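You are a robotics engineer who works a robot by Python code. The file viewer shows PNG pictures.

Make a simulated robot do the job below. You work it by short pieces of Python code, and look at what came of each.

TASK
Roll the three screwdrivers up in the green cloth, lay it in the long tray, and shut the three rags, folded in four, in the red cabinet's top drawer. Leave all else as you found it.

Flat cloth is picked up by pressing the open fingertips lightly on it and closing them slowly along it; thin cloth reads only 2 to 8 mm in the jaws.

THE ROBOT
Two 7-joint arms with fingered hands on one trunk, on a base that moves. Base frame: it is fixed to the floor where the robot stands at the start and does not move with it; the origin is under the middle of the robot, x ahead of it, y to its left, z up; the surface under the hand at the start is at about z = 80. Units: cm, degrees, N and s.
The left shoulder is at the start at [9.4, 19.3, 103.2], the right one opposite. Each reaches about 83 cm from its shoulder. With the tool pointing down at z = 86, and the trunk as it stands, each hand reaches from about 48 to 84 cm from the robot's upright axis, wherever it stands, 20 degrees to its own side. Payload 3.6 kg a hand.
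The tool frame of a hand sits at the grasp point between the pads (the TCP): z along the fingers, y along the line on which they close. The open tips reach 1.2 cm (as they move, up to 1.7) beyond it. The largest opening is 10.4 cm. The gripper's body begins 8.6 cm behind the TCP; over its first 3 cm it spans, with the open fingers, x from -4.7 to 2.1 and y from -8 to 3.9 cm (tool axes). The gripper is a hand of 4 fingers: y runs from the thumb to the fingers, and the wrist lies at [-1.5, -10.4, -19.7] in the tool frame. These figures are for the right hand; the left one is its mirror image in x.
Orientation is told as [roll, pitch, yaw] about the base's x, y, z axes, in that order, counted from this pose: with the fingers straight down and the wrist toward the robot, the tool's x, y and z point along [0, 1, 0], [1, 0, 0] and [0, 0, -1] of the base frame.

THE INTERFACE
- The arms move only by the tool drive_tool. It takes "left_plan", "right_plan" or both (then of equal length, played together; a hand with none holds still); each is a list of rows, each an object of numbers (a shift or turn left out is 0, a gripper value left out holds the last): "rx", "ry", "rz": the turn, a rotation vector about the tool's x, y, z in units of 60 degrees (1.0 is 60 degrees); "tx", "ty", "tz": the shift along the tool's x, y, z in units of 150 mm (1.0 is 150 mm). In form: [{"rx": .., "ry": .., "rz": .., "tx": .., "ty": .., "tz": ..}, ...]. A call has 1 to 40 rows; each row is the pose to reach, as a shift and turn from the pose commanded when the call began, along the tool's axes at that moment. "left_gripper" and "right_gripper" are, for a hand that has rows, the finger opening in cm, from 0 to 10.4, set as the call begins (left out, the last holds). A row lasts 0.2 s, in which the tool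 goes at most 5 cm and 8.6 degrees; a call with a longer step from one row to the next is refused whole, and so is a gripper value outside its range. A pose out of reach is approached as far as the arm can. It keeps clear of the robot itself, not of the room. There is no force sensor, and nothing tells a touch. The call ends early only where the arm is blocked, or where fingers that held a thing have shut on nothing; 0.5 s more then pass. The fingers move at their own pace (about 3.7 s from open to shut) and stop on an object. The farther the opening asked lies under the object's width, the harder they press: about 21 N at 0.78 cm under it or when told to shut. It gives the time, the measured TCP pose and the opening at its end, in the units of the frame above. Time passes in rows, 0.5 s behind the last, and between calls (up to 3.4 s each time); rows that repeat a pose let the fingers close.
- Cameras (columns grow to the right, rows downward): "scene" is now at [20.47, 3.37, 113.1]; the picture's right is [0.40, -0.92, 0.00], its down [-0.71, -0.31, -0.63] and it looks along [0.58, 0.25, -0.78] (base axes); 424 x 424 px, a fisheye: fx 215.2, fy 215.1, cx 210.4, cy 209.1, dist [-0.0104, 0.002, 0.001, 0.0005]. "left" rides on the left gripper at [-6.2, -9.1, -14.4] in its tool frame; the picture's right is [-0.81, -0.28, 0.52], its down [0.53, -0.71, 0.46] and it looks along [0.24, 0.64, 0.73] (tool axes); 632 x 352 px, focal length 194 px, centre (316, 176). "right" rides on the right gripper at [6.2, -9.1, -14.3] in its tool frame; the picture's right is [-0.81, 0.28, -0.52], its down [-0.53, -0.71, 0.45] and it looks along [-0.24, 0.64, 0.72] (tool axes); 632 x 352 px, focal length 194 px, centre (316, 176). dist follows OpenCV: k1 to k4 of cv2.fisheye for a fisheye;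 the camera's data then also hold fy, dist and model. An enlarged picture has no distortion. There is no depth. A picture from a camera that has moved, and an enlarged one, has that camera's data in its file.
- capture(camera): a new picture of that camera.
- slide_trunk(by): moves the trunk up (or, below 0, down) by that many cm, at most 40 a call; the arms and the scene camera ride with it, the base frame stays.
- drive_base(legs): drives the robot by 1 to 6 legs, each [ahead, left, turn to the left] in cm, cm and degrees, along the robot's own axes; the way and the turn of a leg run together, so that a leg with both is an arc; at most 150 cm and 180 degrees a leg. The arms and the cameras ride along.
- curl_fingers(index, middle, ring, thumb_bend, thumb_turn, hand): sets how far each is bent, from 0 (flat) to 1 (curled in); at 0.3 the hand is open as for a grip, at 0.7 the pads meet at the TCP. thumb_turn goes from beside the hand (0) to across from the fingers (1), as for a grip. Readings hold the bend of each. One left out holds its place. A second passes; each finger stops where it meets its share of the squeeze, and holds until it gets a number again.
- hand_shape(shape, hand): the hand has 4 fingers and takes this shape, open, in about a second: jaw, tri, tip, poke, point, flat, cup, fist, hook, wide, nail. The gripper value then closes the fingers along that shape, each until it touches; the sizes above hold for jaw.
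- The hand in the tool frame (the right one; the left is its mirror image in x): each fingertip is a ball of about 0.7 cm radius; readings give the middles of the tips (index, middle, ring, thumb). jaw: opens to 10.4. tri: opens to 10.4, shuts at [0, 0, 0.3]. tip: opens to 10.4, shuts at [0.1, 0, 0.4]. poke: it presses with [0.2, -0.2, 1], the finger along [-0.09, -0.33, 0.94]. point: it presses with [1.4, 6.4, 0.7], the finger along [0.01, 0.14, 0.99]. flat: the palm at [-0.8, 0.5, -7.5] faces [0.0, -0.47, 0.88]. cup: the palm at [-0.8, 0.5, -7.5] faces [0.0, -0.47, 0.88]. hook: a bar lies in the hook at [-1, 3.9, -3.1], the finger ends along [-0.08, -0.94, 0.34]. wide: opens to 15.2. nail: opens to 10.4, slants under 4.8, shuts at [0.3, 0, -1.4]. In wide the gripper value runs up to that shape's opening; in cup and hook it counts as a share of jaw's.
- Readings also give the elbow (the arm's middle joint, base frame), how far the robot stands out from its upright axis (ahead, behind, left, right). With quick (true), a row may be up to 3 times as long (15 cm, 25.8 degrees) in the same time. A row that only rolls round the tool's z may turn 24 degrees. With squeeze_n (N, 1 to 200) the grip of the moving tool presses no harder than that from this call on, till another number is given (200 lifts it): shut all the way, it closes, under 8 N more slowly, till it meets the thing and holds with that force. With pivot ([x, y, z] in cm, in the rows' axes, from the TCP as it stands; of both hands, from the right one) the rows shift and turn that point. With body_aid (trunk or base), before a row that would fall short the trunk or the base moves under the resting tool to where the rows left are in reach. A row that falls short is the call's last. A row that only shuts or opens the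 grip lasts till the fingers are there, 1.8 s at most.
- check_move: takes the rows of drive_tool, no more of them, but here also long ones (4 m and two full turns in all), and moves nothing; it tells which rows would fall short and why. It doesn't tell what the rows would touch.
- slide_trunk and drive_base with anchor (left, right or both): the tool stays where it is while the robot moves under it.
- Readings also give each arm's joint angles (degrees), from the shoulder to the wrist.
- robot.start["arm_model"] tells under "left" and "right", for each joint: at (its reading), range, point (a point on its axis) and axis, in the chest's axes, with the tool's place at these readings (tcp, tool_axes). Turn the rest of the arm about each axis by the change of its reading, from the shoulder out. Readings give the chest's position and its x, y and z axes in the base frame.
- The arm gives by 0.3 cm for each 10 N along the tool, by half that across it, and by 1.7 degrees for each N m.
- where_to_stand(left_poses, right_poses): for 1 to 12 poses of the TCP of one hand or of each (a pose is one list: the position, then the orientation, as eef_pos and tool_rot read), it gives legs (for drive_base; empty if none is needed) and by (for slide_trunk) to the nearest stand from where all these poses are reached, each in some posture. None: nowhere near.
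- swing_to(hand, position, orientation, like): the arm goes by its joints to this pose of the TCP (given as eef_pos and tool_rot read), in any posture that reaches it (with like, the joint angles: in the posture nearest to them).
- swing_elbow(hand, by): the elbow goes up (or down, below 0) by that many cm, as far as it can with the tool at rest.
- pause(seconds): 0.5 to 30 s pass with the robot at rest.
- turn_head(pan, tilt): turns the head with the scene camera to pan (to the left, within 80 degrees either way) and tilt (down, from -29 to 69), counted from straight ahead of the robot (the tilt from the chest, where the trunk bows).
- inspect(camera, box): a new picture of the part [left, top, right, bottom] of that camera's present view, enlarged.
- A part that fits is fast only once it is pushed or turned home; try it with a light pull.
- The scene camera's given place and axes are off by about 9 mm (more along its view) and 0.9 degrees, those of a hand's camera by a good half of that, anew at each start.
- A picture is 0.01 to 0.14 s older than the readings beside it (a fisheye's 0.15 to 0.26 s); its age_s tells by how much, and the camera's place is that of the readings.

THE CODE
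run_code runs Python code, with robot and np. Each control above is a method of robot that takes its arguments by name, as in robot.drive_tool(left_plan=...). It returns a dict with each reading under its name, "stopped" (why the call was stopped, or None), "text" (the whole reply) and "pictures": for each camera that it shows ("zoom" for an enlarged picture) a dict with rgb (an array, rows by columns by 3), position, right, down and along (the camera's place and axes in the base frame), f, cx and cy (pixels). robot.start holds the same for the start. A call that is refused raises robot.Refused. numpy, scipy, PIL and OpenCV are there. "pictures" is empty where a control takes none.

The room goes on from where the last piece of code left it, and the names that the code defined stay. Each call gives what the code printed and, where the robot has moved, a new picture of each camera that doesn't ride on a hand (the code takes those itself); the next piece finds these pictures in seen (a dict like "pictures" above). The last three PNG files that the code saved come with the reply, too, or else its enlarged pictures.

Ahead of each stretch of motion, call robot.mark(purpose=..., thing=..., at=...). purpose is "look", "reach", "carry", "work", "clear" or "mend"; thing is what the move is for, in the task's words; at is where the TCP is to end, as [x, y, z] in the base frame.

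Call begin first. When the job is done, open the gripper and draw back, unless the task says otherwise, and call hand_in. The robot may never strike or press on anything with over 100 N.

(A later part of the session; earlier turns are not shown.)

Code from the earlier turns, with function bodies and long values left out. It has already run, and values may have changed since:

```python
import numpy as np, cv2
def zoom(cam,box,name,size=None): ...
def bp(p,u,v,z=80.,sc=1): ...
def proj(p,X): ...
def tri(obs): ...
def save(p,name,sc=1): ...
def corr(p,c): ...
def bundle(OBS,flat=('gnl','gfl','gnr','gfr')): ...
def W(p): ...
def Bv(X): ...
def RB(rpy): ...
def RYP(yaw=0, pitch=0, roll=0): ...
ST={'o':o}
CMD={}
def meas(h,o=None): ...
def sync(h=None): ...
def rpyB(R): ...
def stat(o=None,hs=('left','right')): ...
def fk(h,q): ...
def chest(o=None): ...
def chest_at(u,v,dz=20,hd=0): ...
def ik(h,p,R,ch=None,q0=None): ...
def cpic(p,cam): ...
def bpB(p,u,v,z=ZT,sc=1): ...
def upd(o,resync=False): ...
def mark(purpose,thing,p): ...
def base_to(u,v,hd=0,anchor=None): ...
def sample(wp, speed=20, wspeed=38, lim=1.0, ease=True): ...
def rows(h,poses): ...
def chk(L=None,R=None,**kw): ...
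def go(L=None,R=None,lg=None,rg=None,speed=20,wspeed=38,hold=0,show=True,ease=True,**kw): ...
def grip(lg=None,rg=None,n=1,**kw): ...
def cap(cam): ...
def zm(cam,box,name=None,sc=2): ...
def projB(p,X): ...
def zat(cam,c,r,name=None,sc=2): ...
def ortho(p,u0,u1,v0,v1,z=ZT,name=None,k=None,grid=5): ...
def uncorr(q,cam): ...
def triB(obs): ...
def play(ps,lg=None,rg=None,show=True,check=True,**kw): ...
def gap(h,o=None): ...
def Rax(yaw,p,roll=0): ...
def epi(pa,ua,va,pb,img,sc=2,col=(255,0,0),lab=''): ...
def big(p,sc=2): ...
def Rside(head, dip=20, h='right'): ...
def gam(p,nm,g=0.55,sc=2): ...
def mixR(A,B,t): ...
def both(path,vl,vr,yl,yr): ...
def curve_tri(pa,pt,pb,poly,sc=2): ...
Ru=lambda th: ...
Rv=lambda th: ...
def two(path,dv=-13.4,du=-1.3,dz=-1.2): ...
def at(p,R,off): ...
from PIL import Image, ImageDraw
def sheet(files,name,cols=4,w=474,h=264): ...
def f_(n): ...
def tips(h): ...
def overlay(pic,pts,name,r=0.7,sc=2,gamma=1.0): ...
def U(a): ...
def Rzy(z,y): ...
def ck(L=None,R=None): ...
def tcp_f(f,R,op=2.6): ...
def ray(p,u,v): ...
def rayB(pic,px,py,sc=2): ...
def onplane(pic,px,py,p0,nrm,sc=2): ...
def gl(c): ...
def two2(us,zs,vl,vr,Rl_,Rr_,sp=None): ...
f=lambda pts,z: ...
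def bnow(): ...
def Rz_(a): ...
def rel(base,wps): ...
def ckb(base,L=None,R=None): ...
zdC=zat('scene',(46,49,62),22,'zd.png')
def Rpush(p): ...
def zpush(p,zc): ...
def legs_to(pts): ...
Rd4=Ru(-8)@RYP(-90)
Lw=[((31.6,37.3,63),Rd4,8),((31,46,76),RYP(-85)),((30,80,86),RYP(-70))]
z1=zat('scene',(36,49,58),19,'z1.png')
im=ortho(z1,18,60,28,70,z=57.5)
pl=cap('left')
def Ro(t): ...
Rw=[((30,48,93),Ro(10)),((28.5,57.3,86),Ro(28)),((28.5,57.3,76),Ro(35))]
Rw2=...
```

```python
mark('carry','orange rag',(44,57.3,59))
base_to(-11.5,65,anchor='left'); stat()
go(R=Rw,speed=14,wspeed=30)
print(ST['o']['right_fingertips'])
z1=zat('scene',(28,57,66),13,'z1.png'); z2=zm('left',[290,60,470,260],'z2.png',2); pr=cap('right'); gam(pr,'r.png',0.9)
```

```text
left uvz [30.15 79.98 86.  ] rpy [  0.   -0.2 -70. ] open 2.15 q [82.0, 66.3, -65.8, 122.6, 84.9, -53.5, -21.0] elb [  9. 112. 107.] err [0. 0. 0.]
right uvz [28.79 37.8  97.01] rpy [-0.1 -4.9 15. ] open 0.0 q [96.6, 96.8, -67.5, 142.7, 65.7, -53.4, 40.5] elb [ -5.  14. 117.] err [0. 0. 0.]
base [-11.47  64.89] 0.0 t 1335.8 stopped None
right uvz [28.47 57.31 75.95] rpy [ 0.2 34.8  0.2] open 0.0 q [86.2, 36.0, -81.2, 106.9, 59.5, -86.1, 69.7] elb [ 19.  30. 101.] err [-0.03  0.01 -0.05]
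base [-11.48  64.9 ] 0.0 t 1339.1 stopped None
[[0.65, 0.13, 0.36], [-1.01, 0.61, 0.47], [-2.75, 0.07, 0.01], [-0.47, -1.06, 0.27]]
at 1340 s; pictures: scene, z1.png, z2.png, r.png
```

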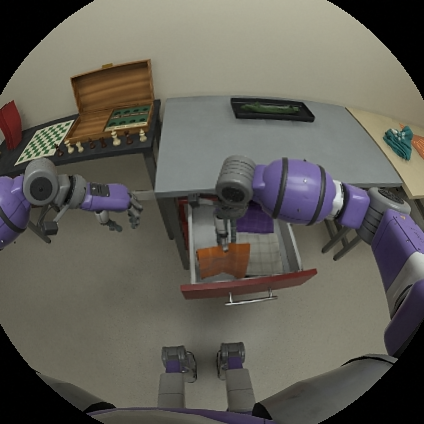

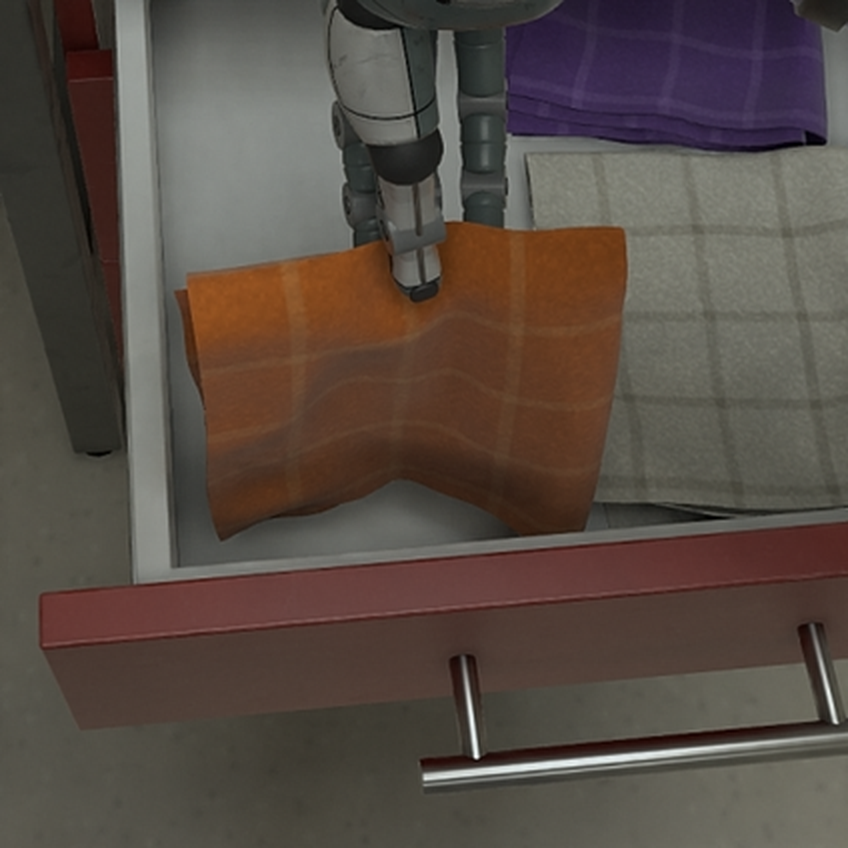

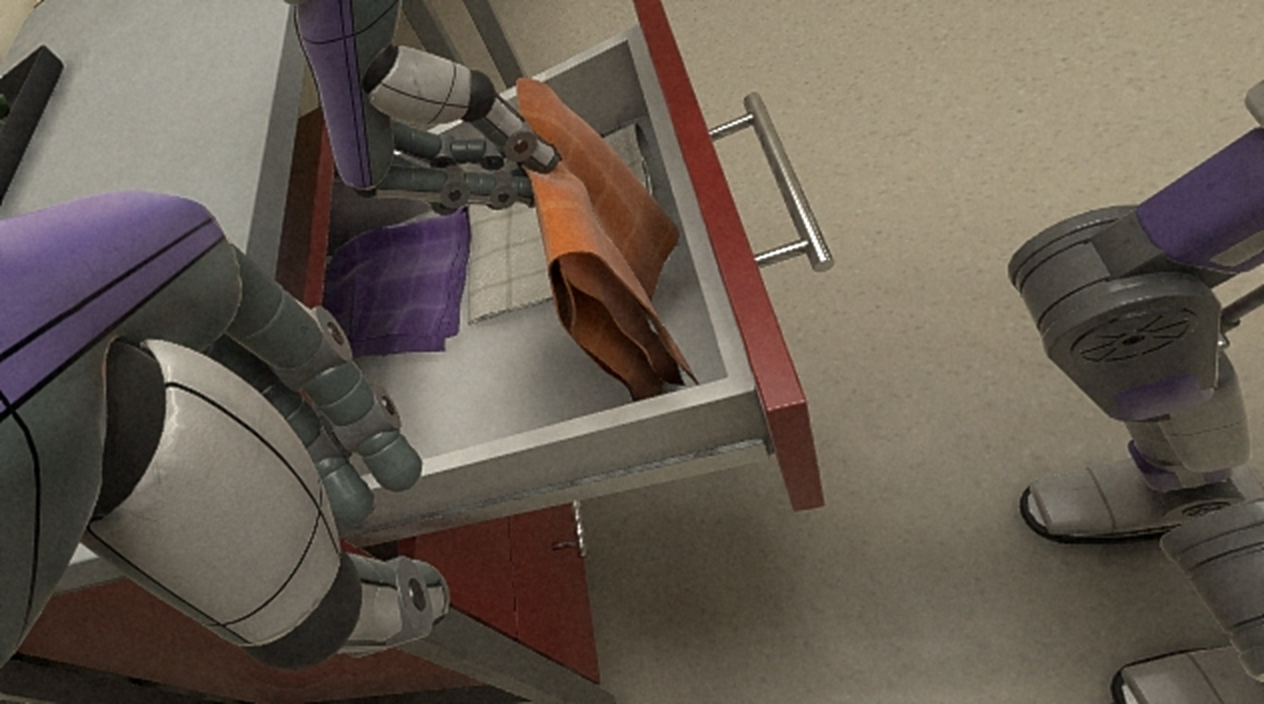

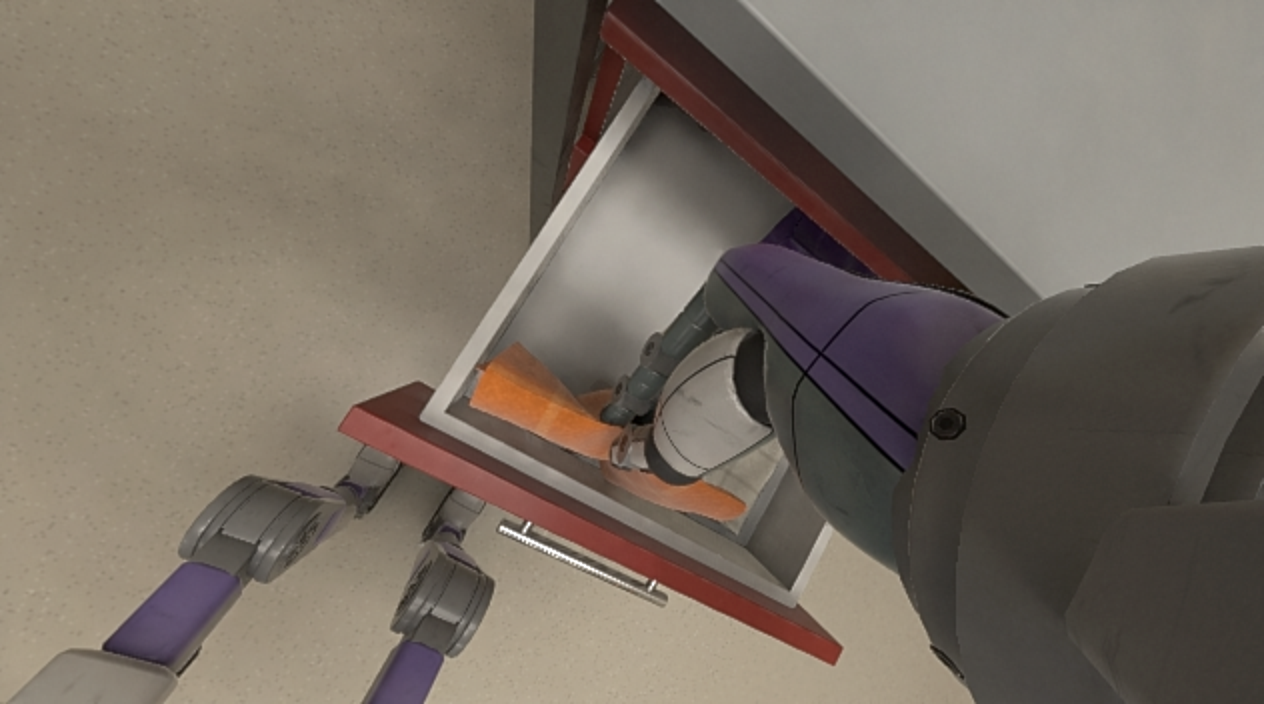

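```python
Rw2=[((29.3,57.2,72.5),Ro(35)),((33,57.2,70),Ro(35)),((36.5,57.2,66.7),Ro(25)),((40,57.2,62.5),Ro(12))]
go(R=Rw2,speed=7,wspeed=25)
print(ST['o']['right_fingertips'])
z1=zat('scene',(33,57,60),13,'z1.png'); z2=zm('left',[290,60,470,260],'z2.png',2); pr=cap('right'); gam(pr,'r.png',0.9)
```

```text
right uvz [39.99 57.19 62.53] rpy [ 0.2 12.   0.2] open 0.0 q [78.0, 26.2, -87.2, 78.6, 30.1, -57.2, 69.9] elb [18. 35. 96.] err [-0.01 -0.01  0.03]
base [-11.48  64.9 ] 0.0 t 1343.8 stopped None
[[0.65, 0.13, 0.36], [-1.01, 0.61, 0.47], [-2.75, 0.07, 0.01], [-0.47, -1.06, 0.27]]
at 1344 s; pictures: scene, z1.png, z2.png, r.png
```

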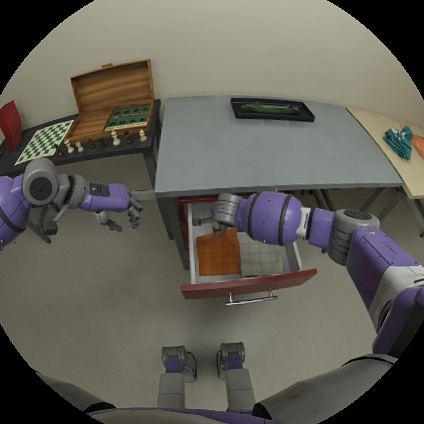

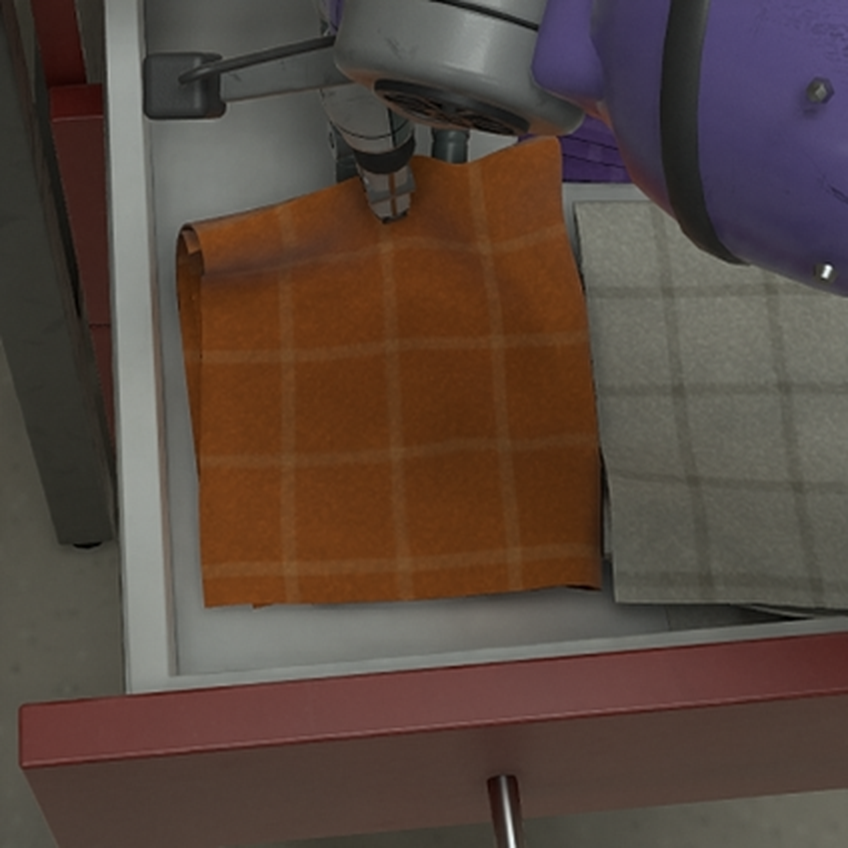

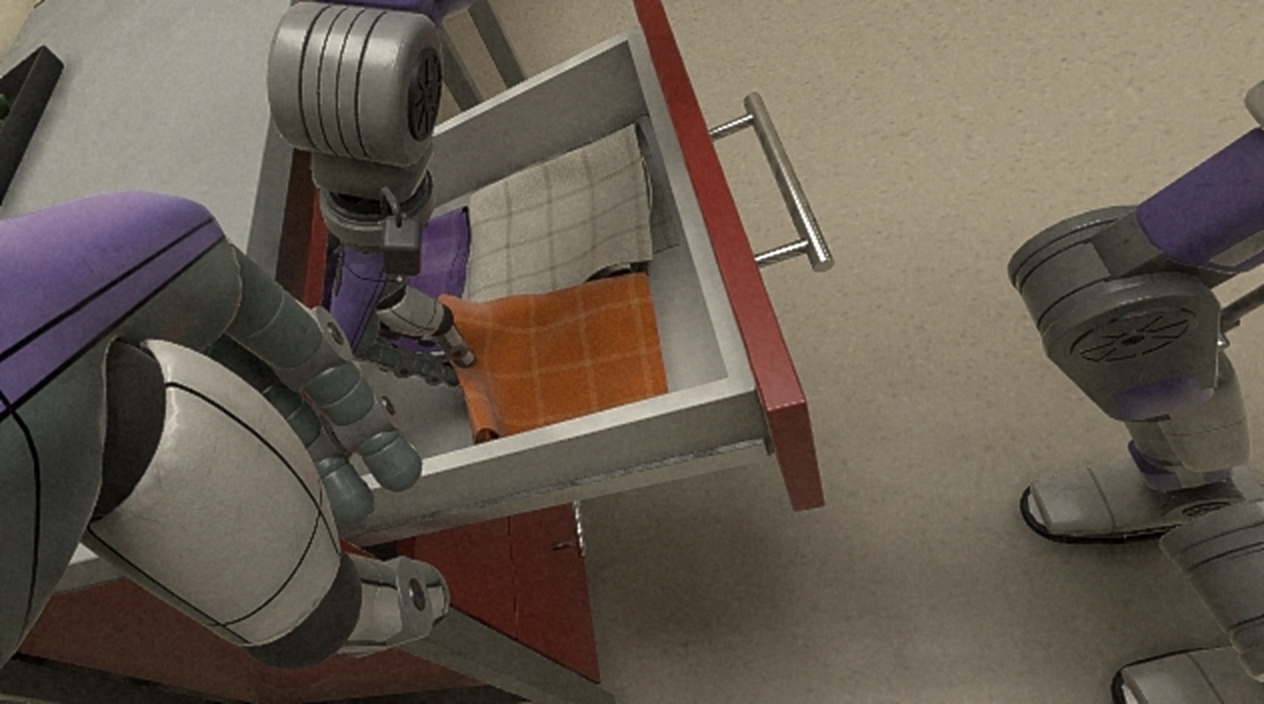

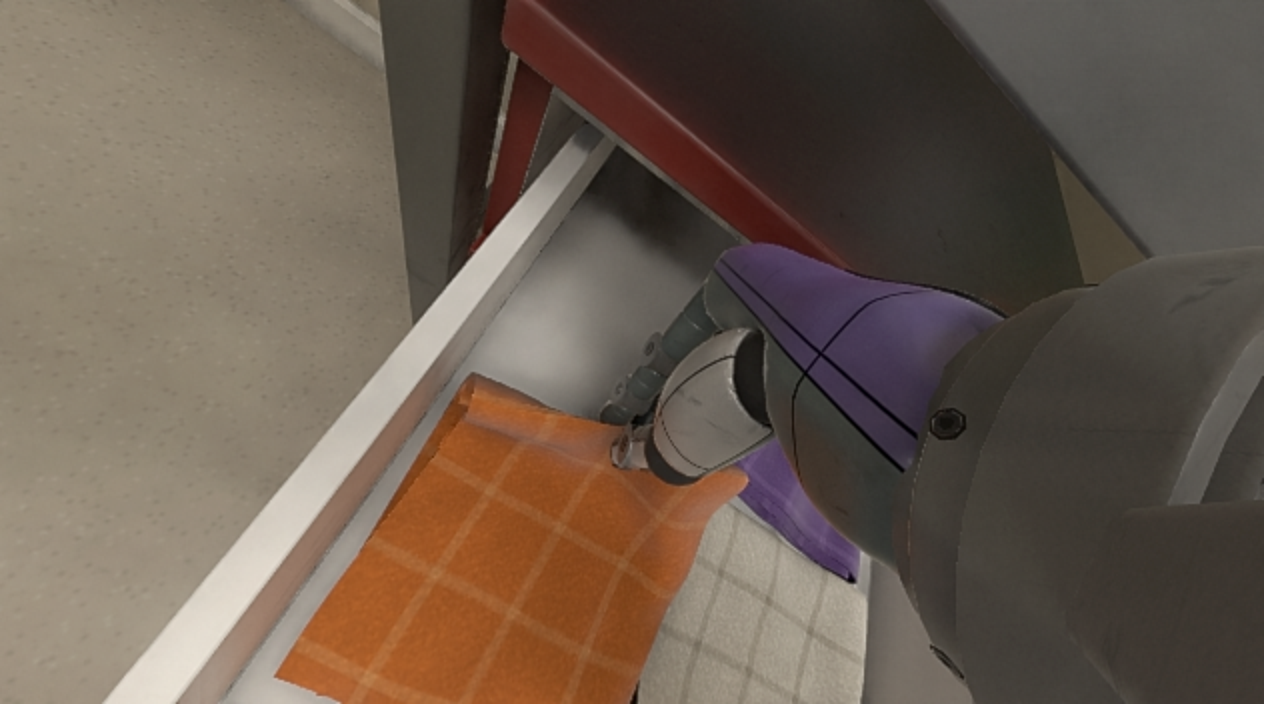

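```python
stat(); print(ST['o']['right_fingertips'], ST['o']['clock'])
z1=zat('scene',(33,57,60),13,'z1.png')
```

```text
left uvz [30.11 79.98 86.03] rpy [ -0.   -0.1 -70. ] open 2.15 q [82.0, 66.3, -65.8, 122.6, 85.0, -53.6, -21.0] elb [  9. 112. 107.] err [-0.04 -0.    0.03]
right uvz [39.99 57.19 62.53] rpy [ 0.2 12.   0.2] open 0.0 q [78.0, 26.2, -87.2, 78.6, 30.1, -57.2, 69.9] elb [18. 35. 96.] err [-0.01 -0.01  0.03]
base [-11.48  64.9 ] 0.0 t 1343.8 stopped None
[[0.65, 0.13, 0.36], [-1.01, 0.61, 0.47], [-2.75, 0.07, 0.01], [-0.47, -1.06, 0.27]] 1343.8
at 1344 s; pictures: z1.png
```

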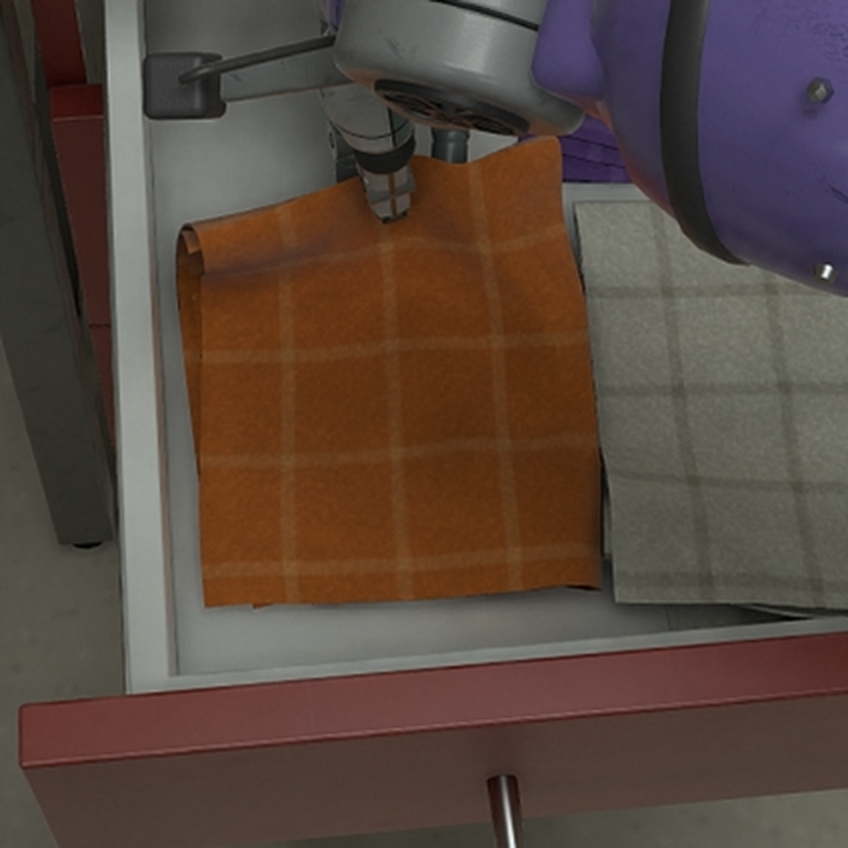

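```python
mark('carry','orange rag',(42.3,57.4,59.1))
go(R=[((42.2,57.4,59.1),Ro(0))],speed=6,wspeed=25)
mark('clear','orange rag',(24,46,78))
grip(rg=2.0,n=1)
Rw=[((42,57.4,63),Ro(-3),8),((35,55,69),Ro(-15)),((24,46,78),Ro(-35))]
ck(R=Rw)
go(R=Rw,speed=16)
z1=zat('scene',(36,49,58),19,'z1.png'); z2=zm('left',[310,70,420,200],'z2.png',2); pr=cap('right'); gam(pr,'r.png',0.9)
```

```text
right uvz [42.17 57.38 59.14] rpy [ 0.2 -0.1  0.1] open 0.0 q [71.8, 23.2, -86.6, 71.8, 8.9, -49.2, 81.1] elb [16. 36. 93.] err [-0.03 -0.02  0.04]
base [-11.48  64.9 ] 0.0 t 1345.3 stopped None
right uvz [42.17 57.39 59.13] rpy [ 0.2 -0.1  0.1] open 2.09 q [71.8, 23.2, -86.6, 71.8, 8.9, -49.2, 81.1] elb [16. 36. 93.] err [-0.03 -0.01  0.03]
base [-11.48  64.9 ] 0.0 t 1346.6 stopped None
11 rows: every row is in reach
right uvz [23.99 45.96 78.04] rpy [ -0.1 -35.    0.2] open 2.06 q [51.3, 65.6, -95.9, 135.2, -56.4, -80.3, 108.3] elb [  2.  19. 101.] err [-0.01 -0.04  0.04]
base [-11.47  64.9 ] 0.0 t 1349.5 stopped None
at 1349 s; pictures: scene, z1.png, z2.png, r.png
```

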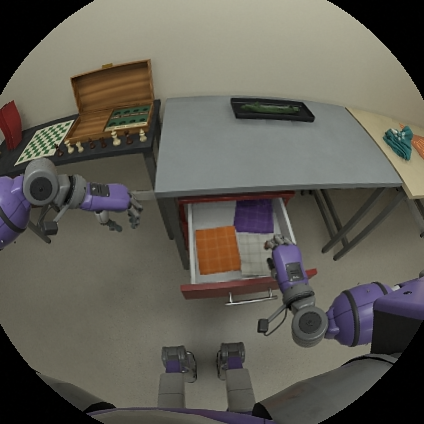

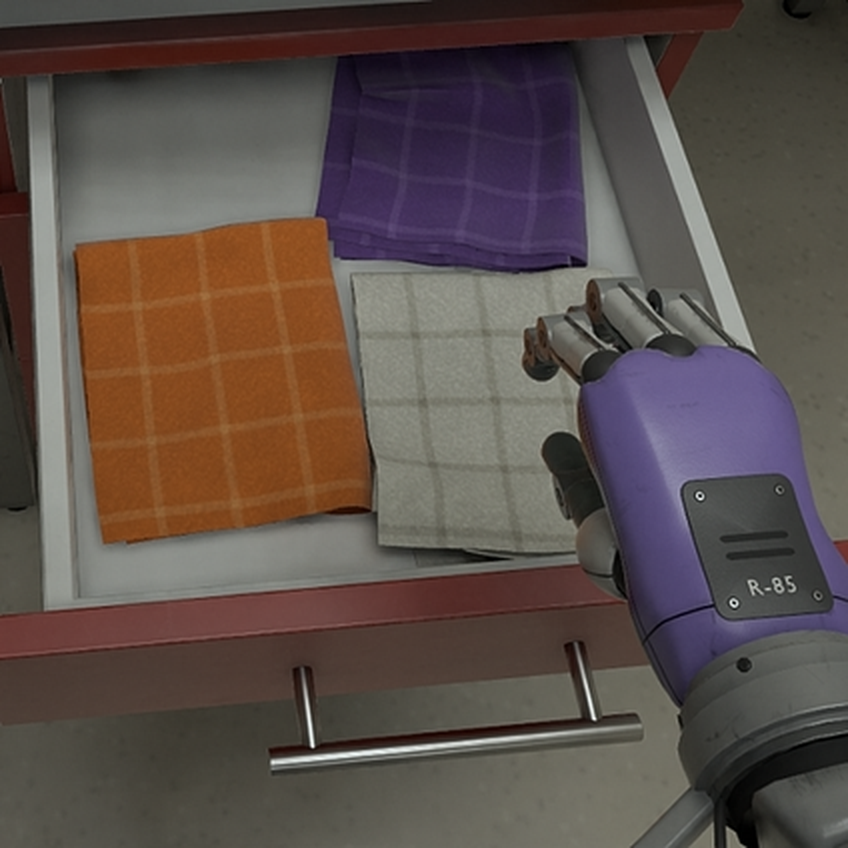

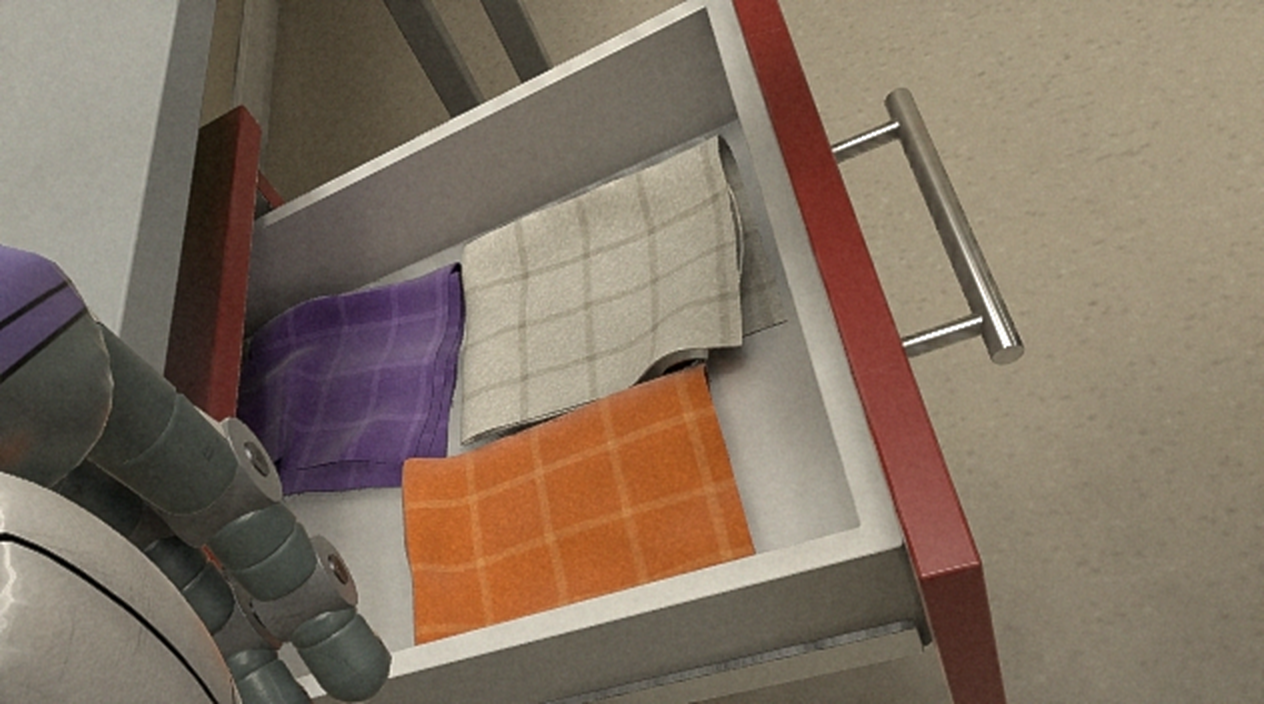

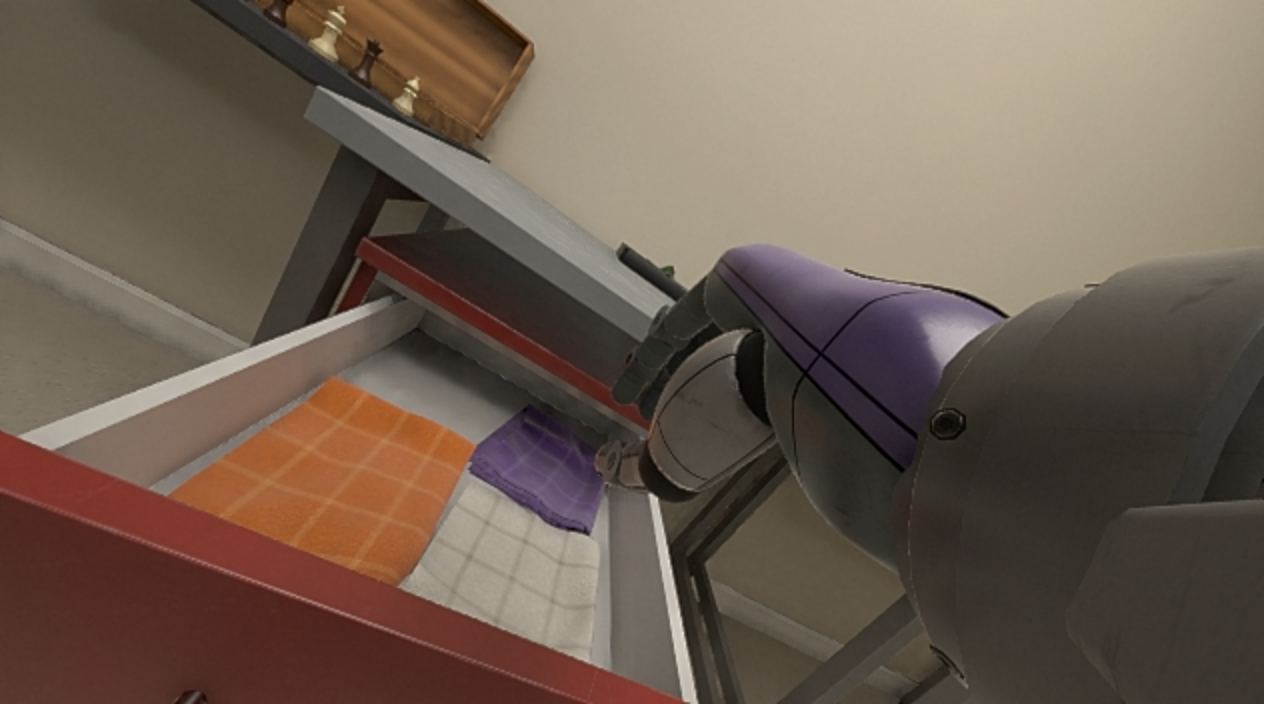

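```python
Rs=Ro(-55); Rs2=Ro(-62)
for vv in (47.5,49.2):
    Rw=[((17,vv,73),Ro(-45)),((16.3,vv,66.5),Ro(-52)),((17.6,vv,64.6),Rs)]
    Rw2=[((30,vv,64.6),Rs),((47.2,vv,64.6),Rs2)]
    ck(R=Rw); ck(R=Rw+Rw2)
print(triB([(z1,270,762,2),(z2,1008,354,2)]),triB([(z1,302,669,2),(z2,903,349,2)]))
```

```text
6 rows: every row is in reach
13 rows: every row is in reach
6 rows: every row is in reach
13 rows: every row is in reach
(array([15.4 , 57.1 , 60.86]), [0.12, 0.12]) (array([18.95, 55.26, 61.01]), [0.06, 0.06])
at 1349 s; pictures: scene
```

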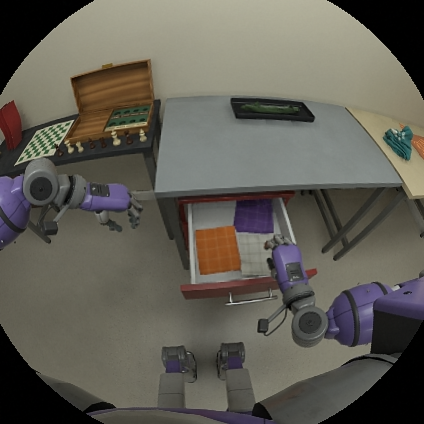

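```python
vv=49.2
mark('reach','top drawer',(17.4,vv,64.9))
go(R=[((17,vv,73),Ro(-45)),((16.2,vv,66.8),Ro(-52)),((17.3,vv,64.9),Rs,6)],rg=0.4,speed=14)
mark('work','top drawer',(47,vv,64.9))
go(R=[((19,vv,64.9),Rs,4),((30,vv,64.9),Rs,8)],speed=8)
z2=zm('left',[280,70,420,200],'z2.png',2)
e=meas('right')[0]-CMD['right'][0]
if abs(e[0])<0.8 and not ST['o']['stopped']:
    go(R=[((43,vv,64.9),Ro(-60),8),((45.6,vv,64.9),Rs2,4)])
print(tips('right').round(2))
zd=zat('scene',(46,49,62),22,'zd.png'); pl=cap('left'); gam(pl,'l.png',0.9)
```

```text
right uvz [17.31 49.17 64.89] rpy [ -0.2 -55.3   0.1] open 0.46 q [36.0, 38.1, -101.7, 86.1, -85.8, -98.8, 132.5] elb [-2. 29. 89.] err [ 0.01 -0.03 -0.01]
base [-11.48  64.9 ] 0.0 t 1351.6 stopped None
right uvz [29.92 49.17 64.93] rpy [ -0.2 -55.3  -0. ] open 0.52 q [47.0, 36.5, -96.0, 81.7, -78.1, -85.3, 134.8] elb [ 4. 29. 90.] err [-0.08 -0.03  0.03]
base [-11.47  64.9 ] 0.0 t 1354.0 stopped None
right uvz [45.63 49.2  64.93] rpy [ -0.1 -62.1  -0.1] open 0.58 q [58.6, 20.6, -92.1, 47.0, -79.2, -73.6, 152.2] elb [11. 37. 89.] err [0.03 0.   0.03]
base [-11.47  64.9 ] 0.0 t 1357.3 stopped None
[[46.38 49.86 65.57]
 [46.48 48.1  65.67]
 [46.1  46.49 65.78]
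 [45.44 49.22 63.91]]
at 1357 s; pictures: scene, z2.png, zd.png, l.png
```

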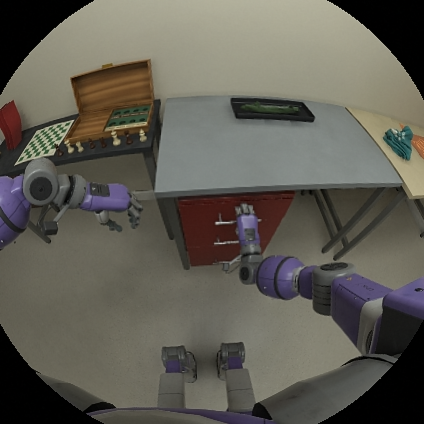

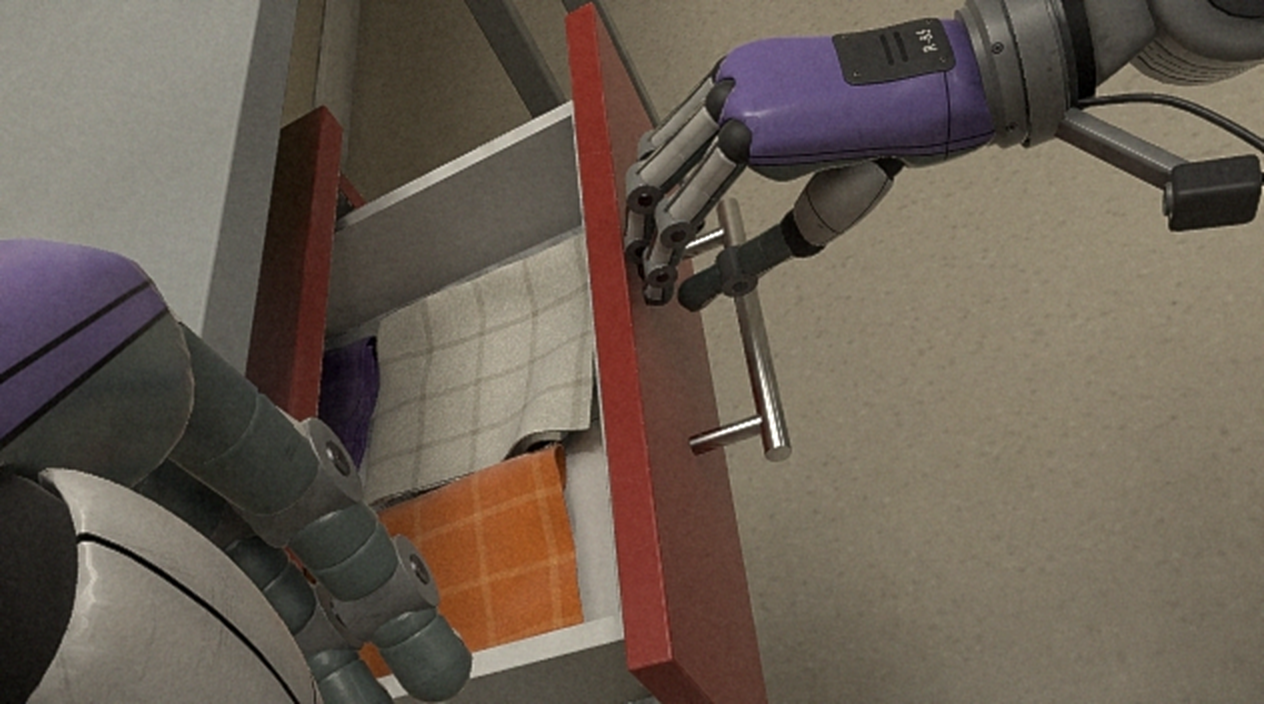

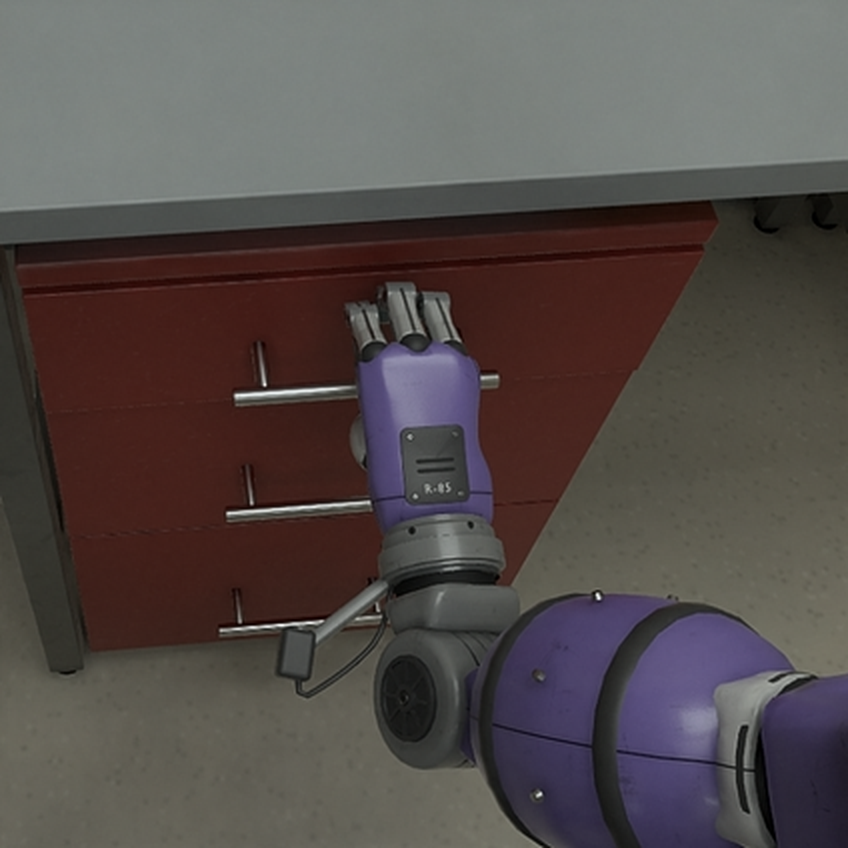

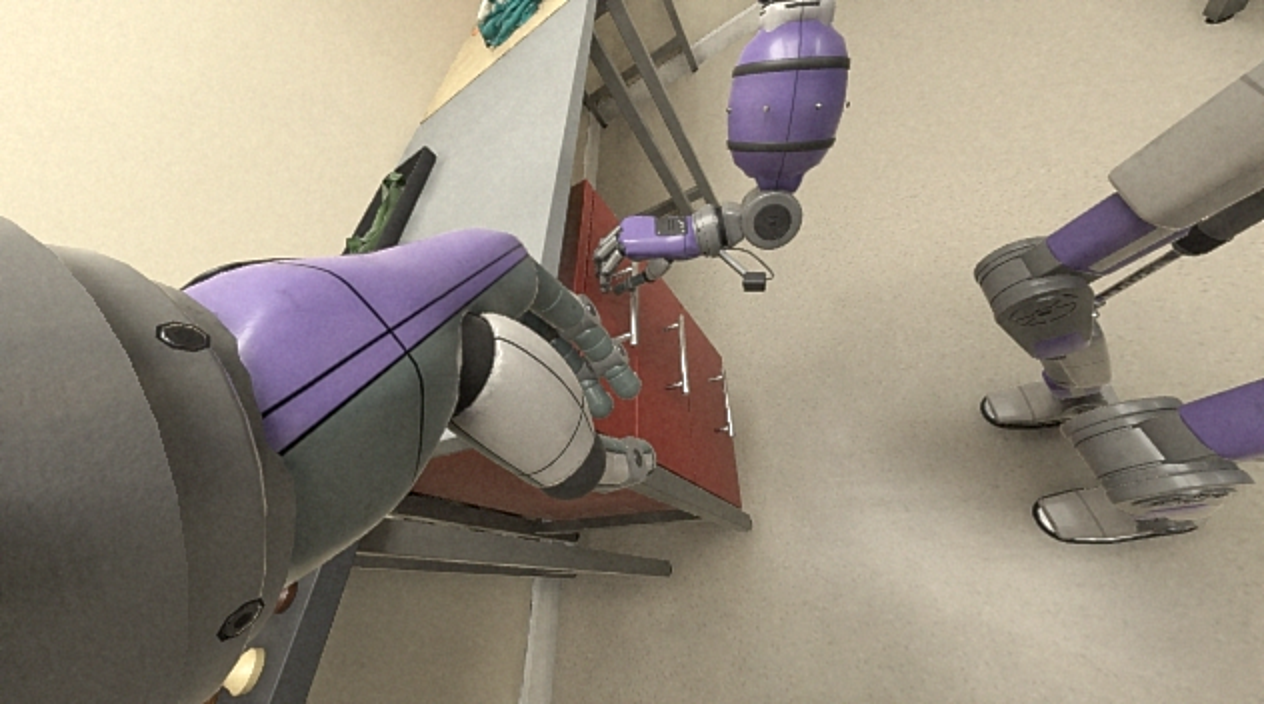

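```python
mark('work','top drawer',(46.3,vv,64.9))
go(R=[((46.3,vv,64.9),Rs2,3)])
e=meas('right')[0]-CMD['right'][0]
if e[0]>-0.12:
    go(R=[((46.65,vv,64.9),Rs2,3)])
print(tips('right').round(2))
zd=zat('scene',(46,49,62),22,'zd.png'); z2=zat('scene',(48,66,66),6,'z2.png')
```

```text
right uvz [46.32 49.12 64.91] rpy [  0.  -62.1  -0.1] open 0.58 q [59.1, 19.6, -92.0, 44.8, -79.3, -72.8, 153.5] elb [11. 38. 89.] err [ 0.02 -0.08  0.01]
base [-11.48  64.9 ] 0.0 t 1358.4 stopped None
right uvz [46.61 49.21 64.91] rpy [ -0.1 -62.1  -0.1] open 0.58 q [59.4, 19.1, -92.0, 43.9, -79.3, -72.5, 153.8] elb [11. 38. 89.] err [-0.04  0.01  0.01]
base [-11.47  64.9 ] 0.0 t 1359.0 stopped None
[[47.36 49.87 65.55]
 [47.46 48.11 65.65]
 [47.09 46.5  65.76]
 [46.42 49.23 63.89]]
at 1359 s; pictures: scene, zd.png, z2.png
```

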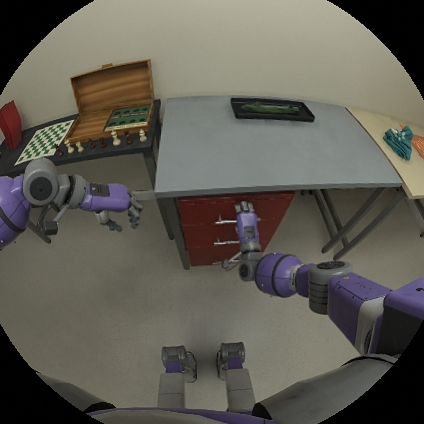

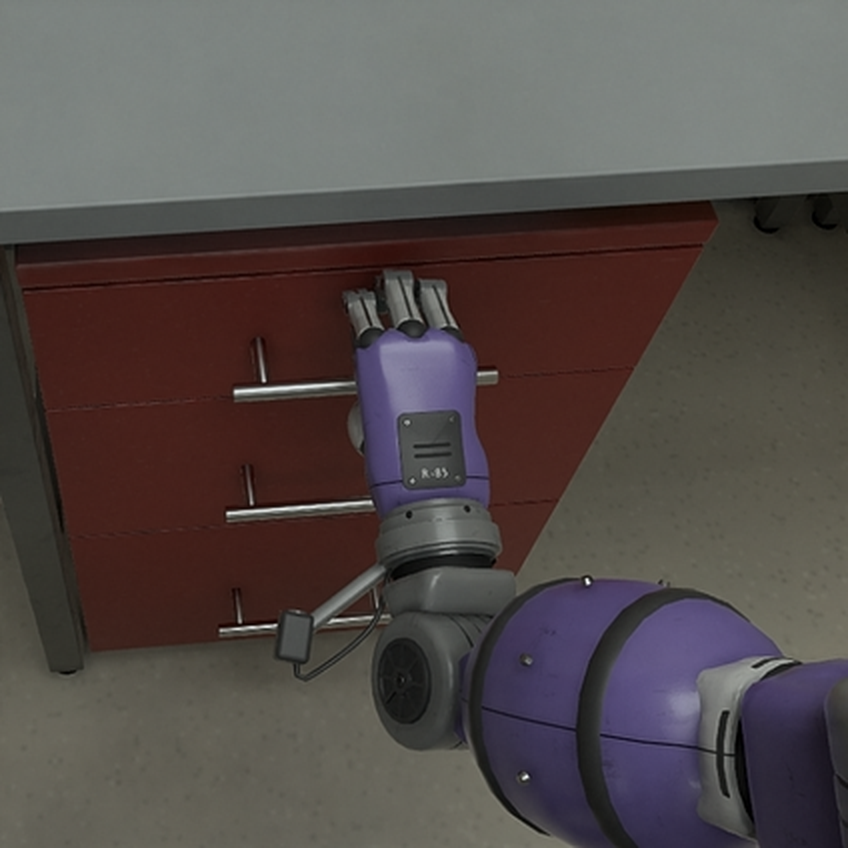

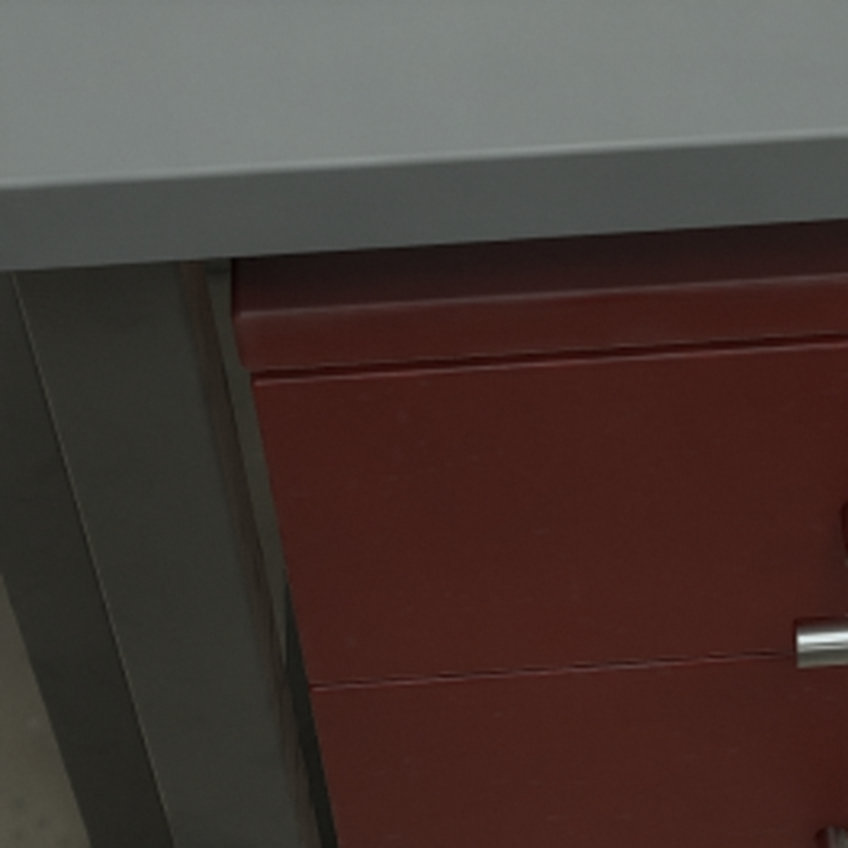

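```python
mark('clear','top drawer',(27,40,72))
go(R=[((40,48.5,67),Rs2),((27,40,72),Ro(-55))],speed=16)
grip(lg=9,rg=9,n=1)
zd=zat('scene',(46,49,62),22,'zd.png'); z1=zat('scene',(88,28,82),20,'z1.png'); ps=cap('scene'); save(ps,'s.png',2)
```

```text
right uvz [26.92 39.98 72.03] rpy [  0.1 -55.1  -0.2] open 0.58 q [47.7, 58.4, -98.1, 102.5, -80.4, -86.3, 136.2] elb [ 2. 21. 97.] err [-0.08 -0.02  0.03]
base [-11.48  64.9 ] 0.0 t 1361.2 stopped None
left uvz [30.12 79.98 86.02] rpy [  0.   -0.2 -70. ] open 9.11 q [82.0, 66.3, -65.8, 122.6, 84.9, -53.5, -21.0] elb [  9. 112. 107.] err [-0.03  0.    0.02]
right uvz [26.94 39.99 72.02] rpy [  0.1 -55.1  -0.2] open 8.93 q [47.7, 58.3, -98.0, 102.5, -80.3, -86.3, 136.1] elb [ 2. 21. 97.] err [-0.06 -0.01  0.02]
base [-11.48  64.9 ] 0.0 t 1362.6 stopped None
at 1363 s; pictures: scene, zd.png, z1.png, s.png
```

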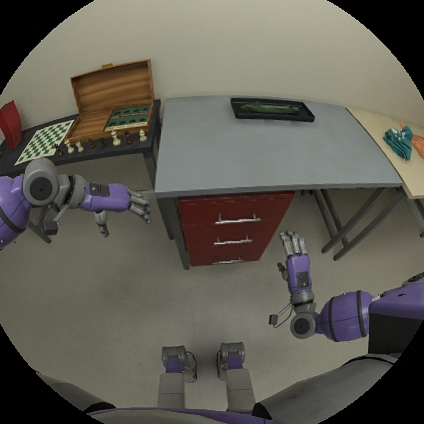

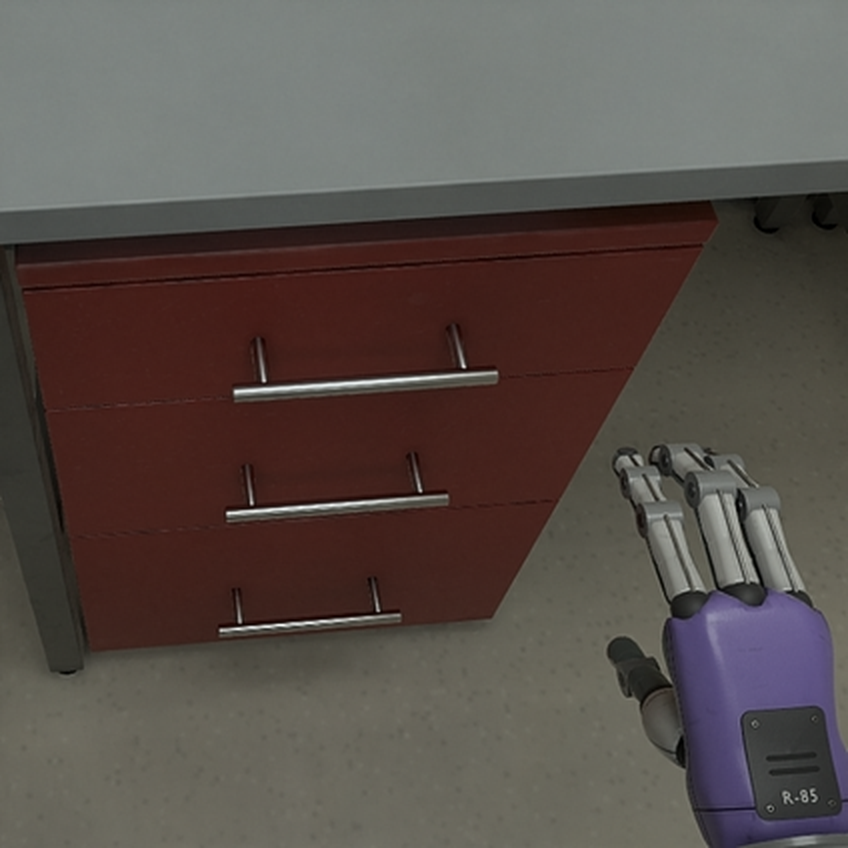

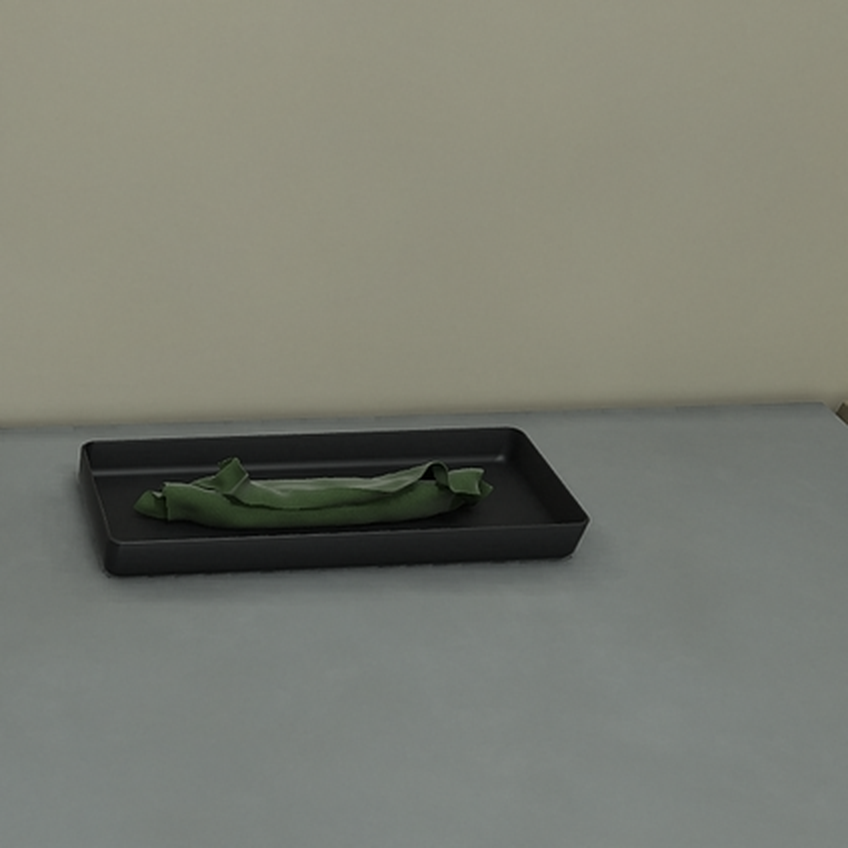

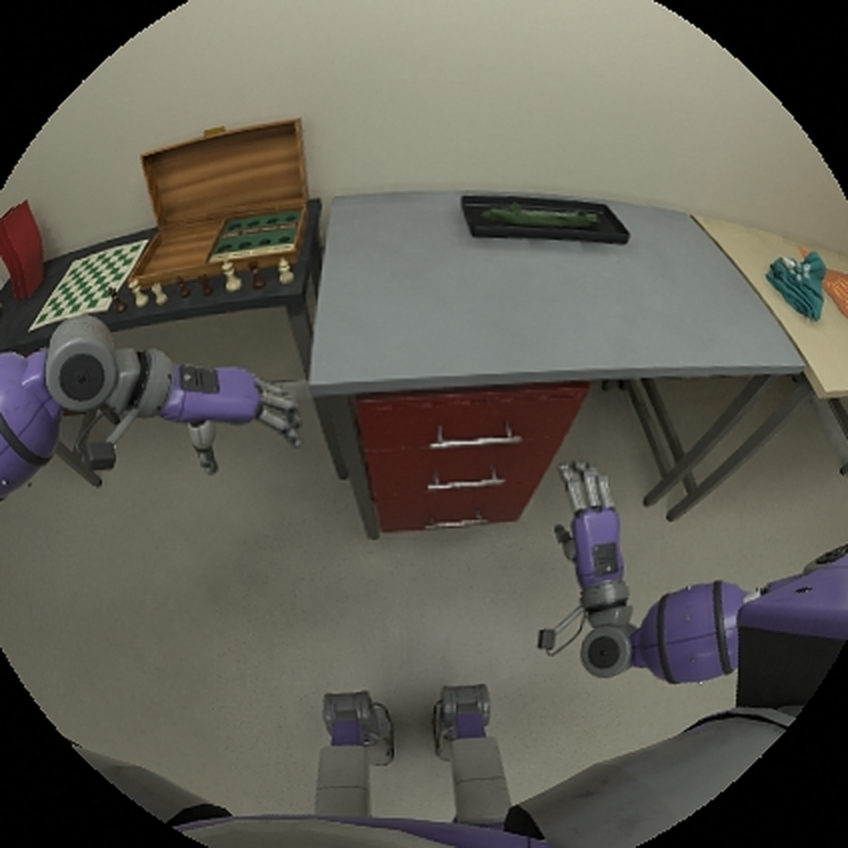

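```python
print('bar left now',bpB(zd,234,394,60.45,2).round(2),' before',bpB(zdC,242,398,60.45,2).round(2))
p0_=robot.start['pictures']['scene']
try: p0_=cpic(dict(p0_),'scene')
except Exception as ex: print(ex)
a=ortho(p0_,44,106,-30,90,z=81); b=ortho(ps,44,106,-30,90,z=81)
Image.fromarray(np.vstack([a,b])).save('cmp.png')
```

```text
bar left now [44.5  57.4  60.45]  before [44.49 57.46 60.45]
at 1363 s; pictures: cmp.png
```

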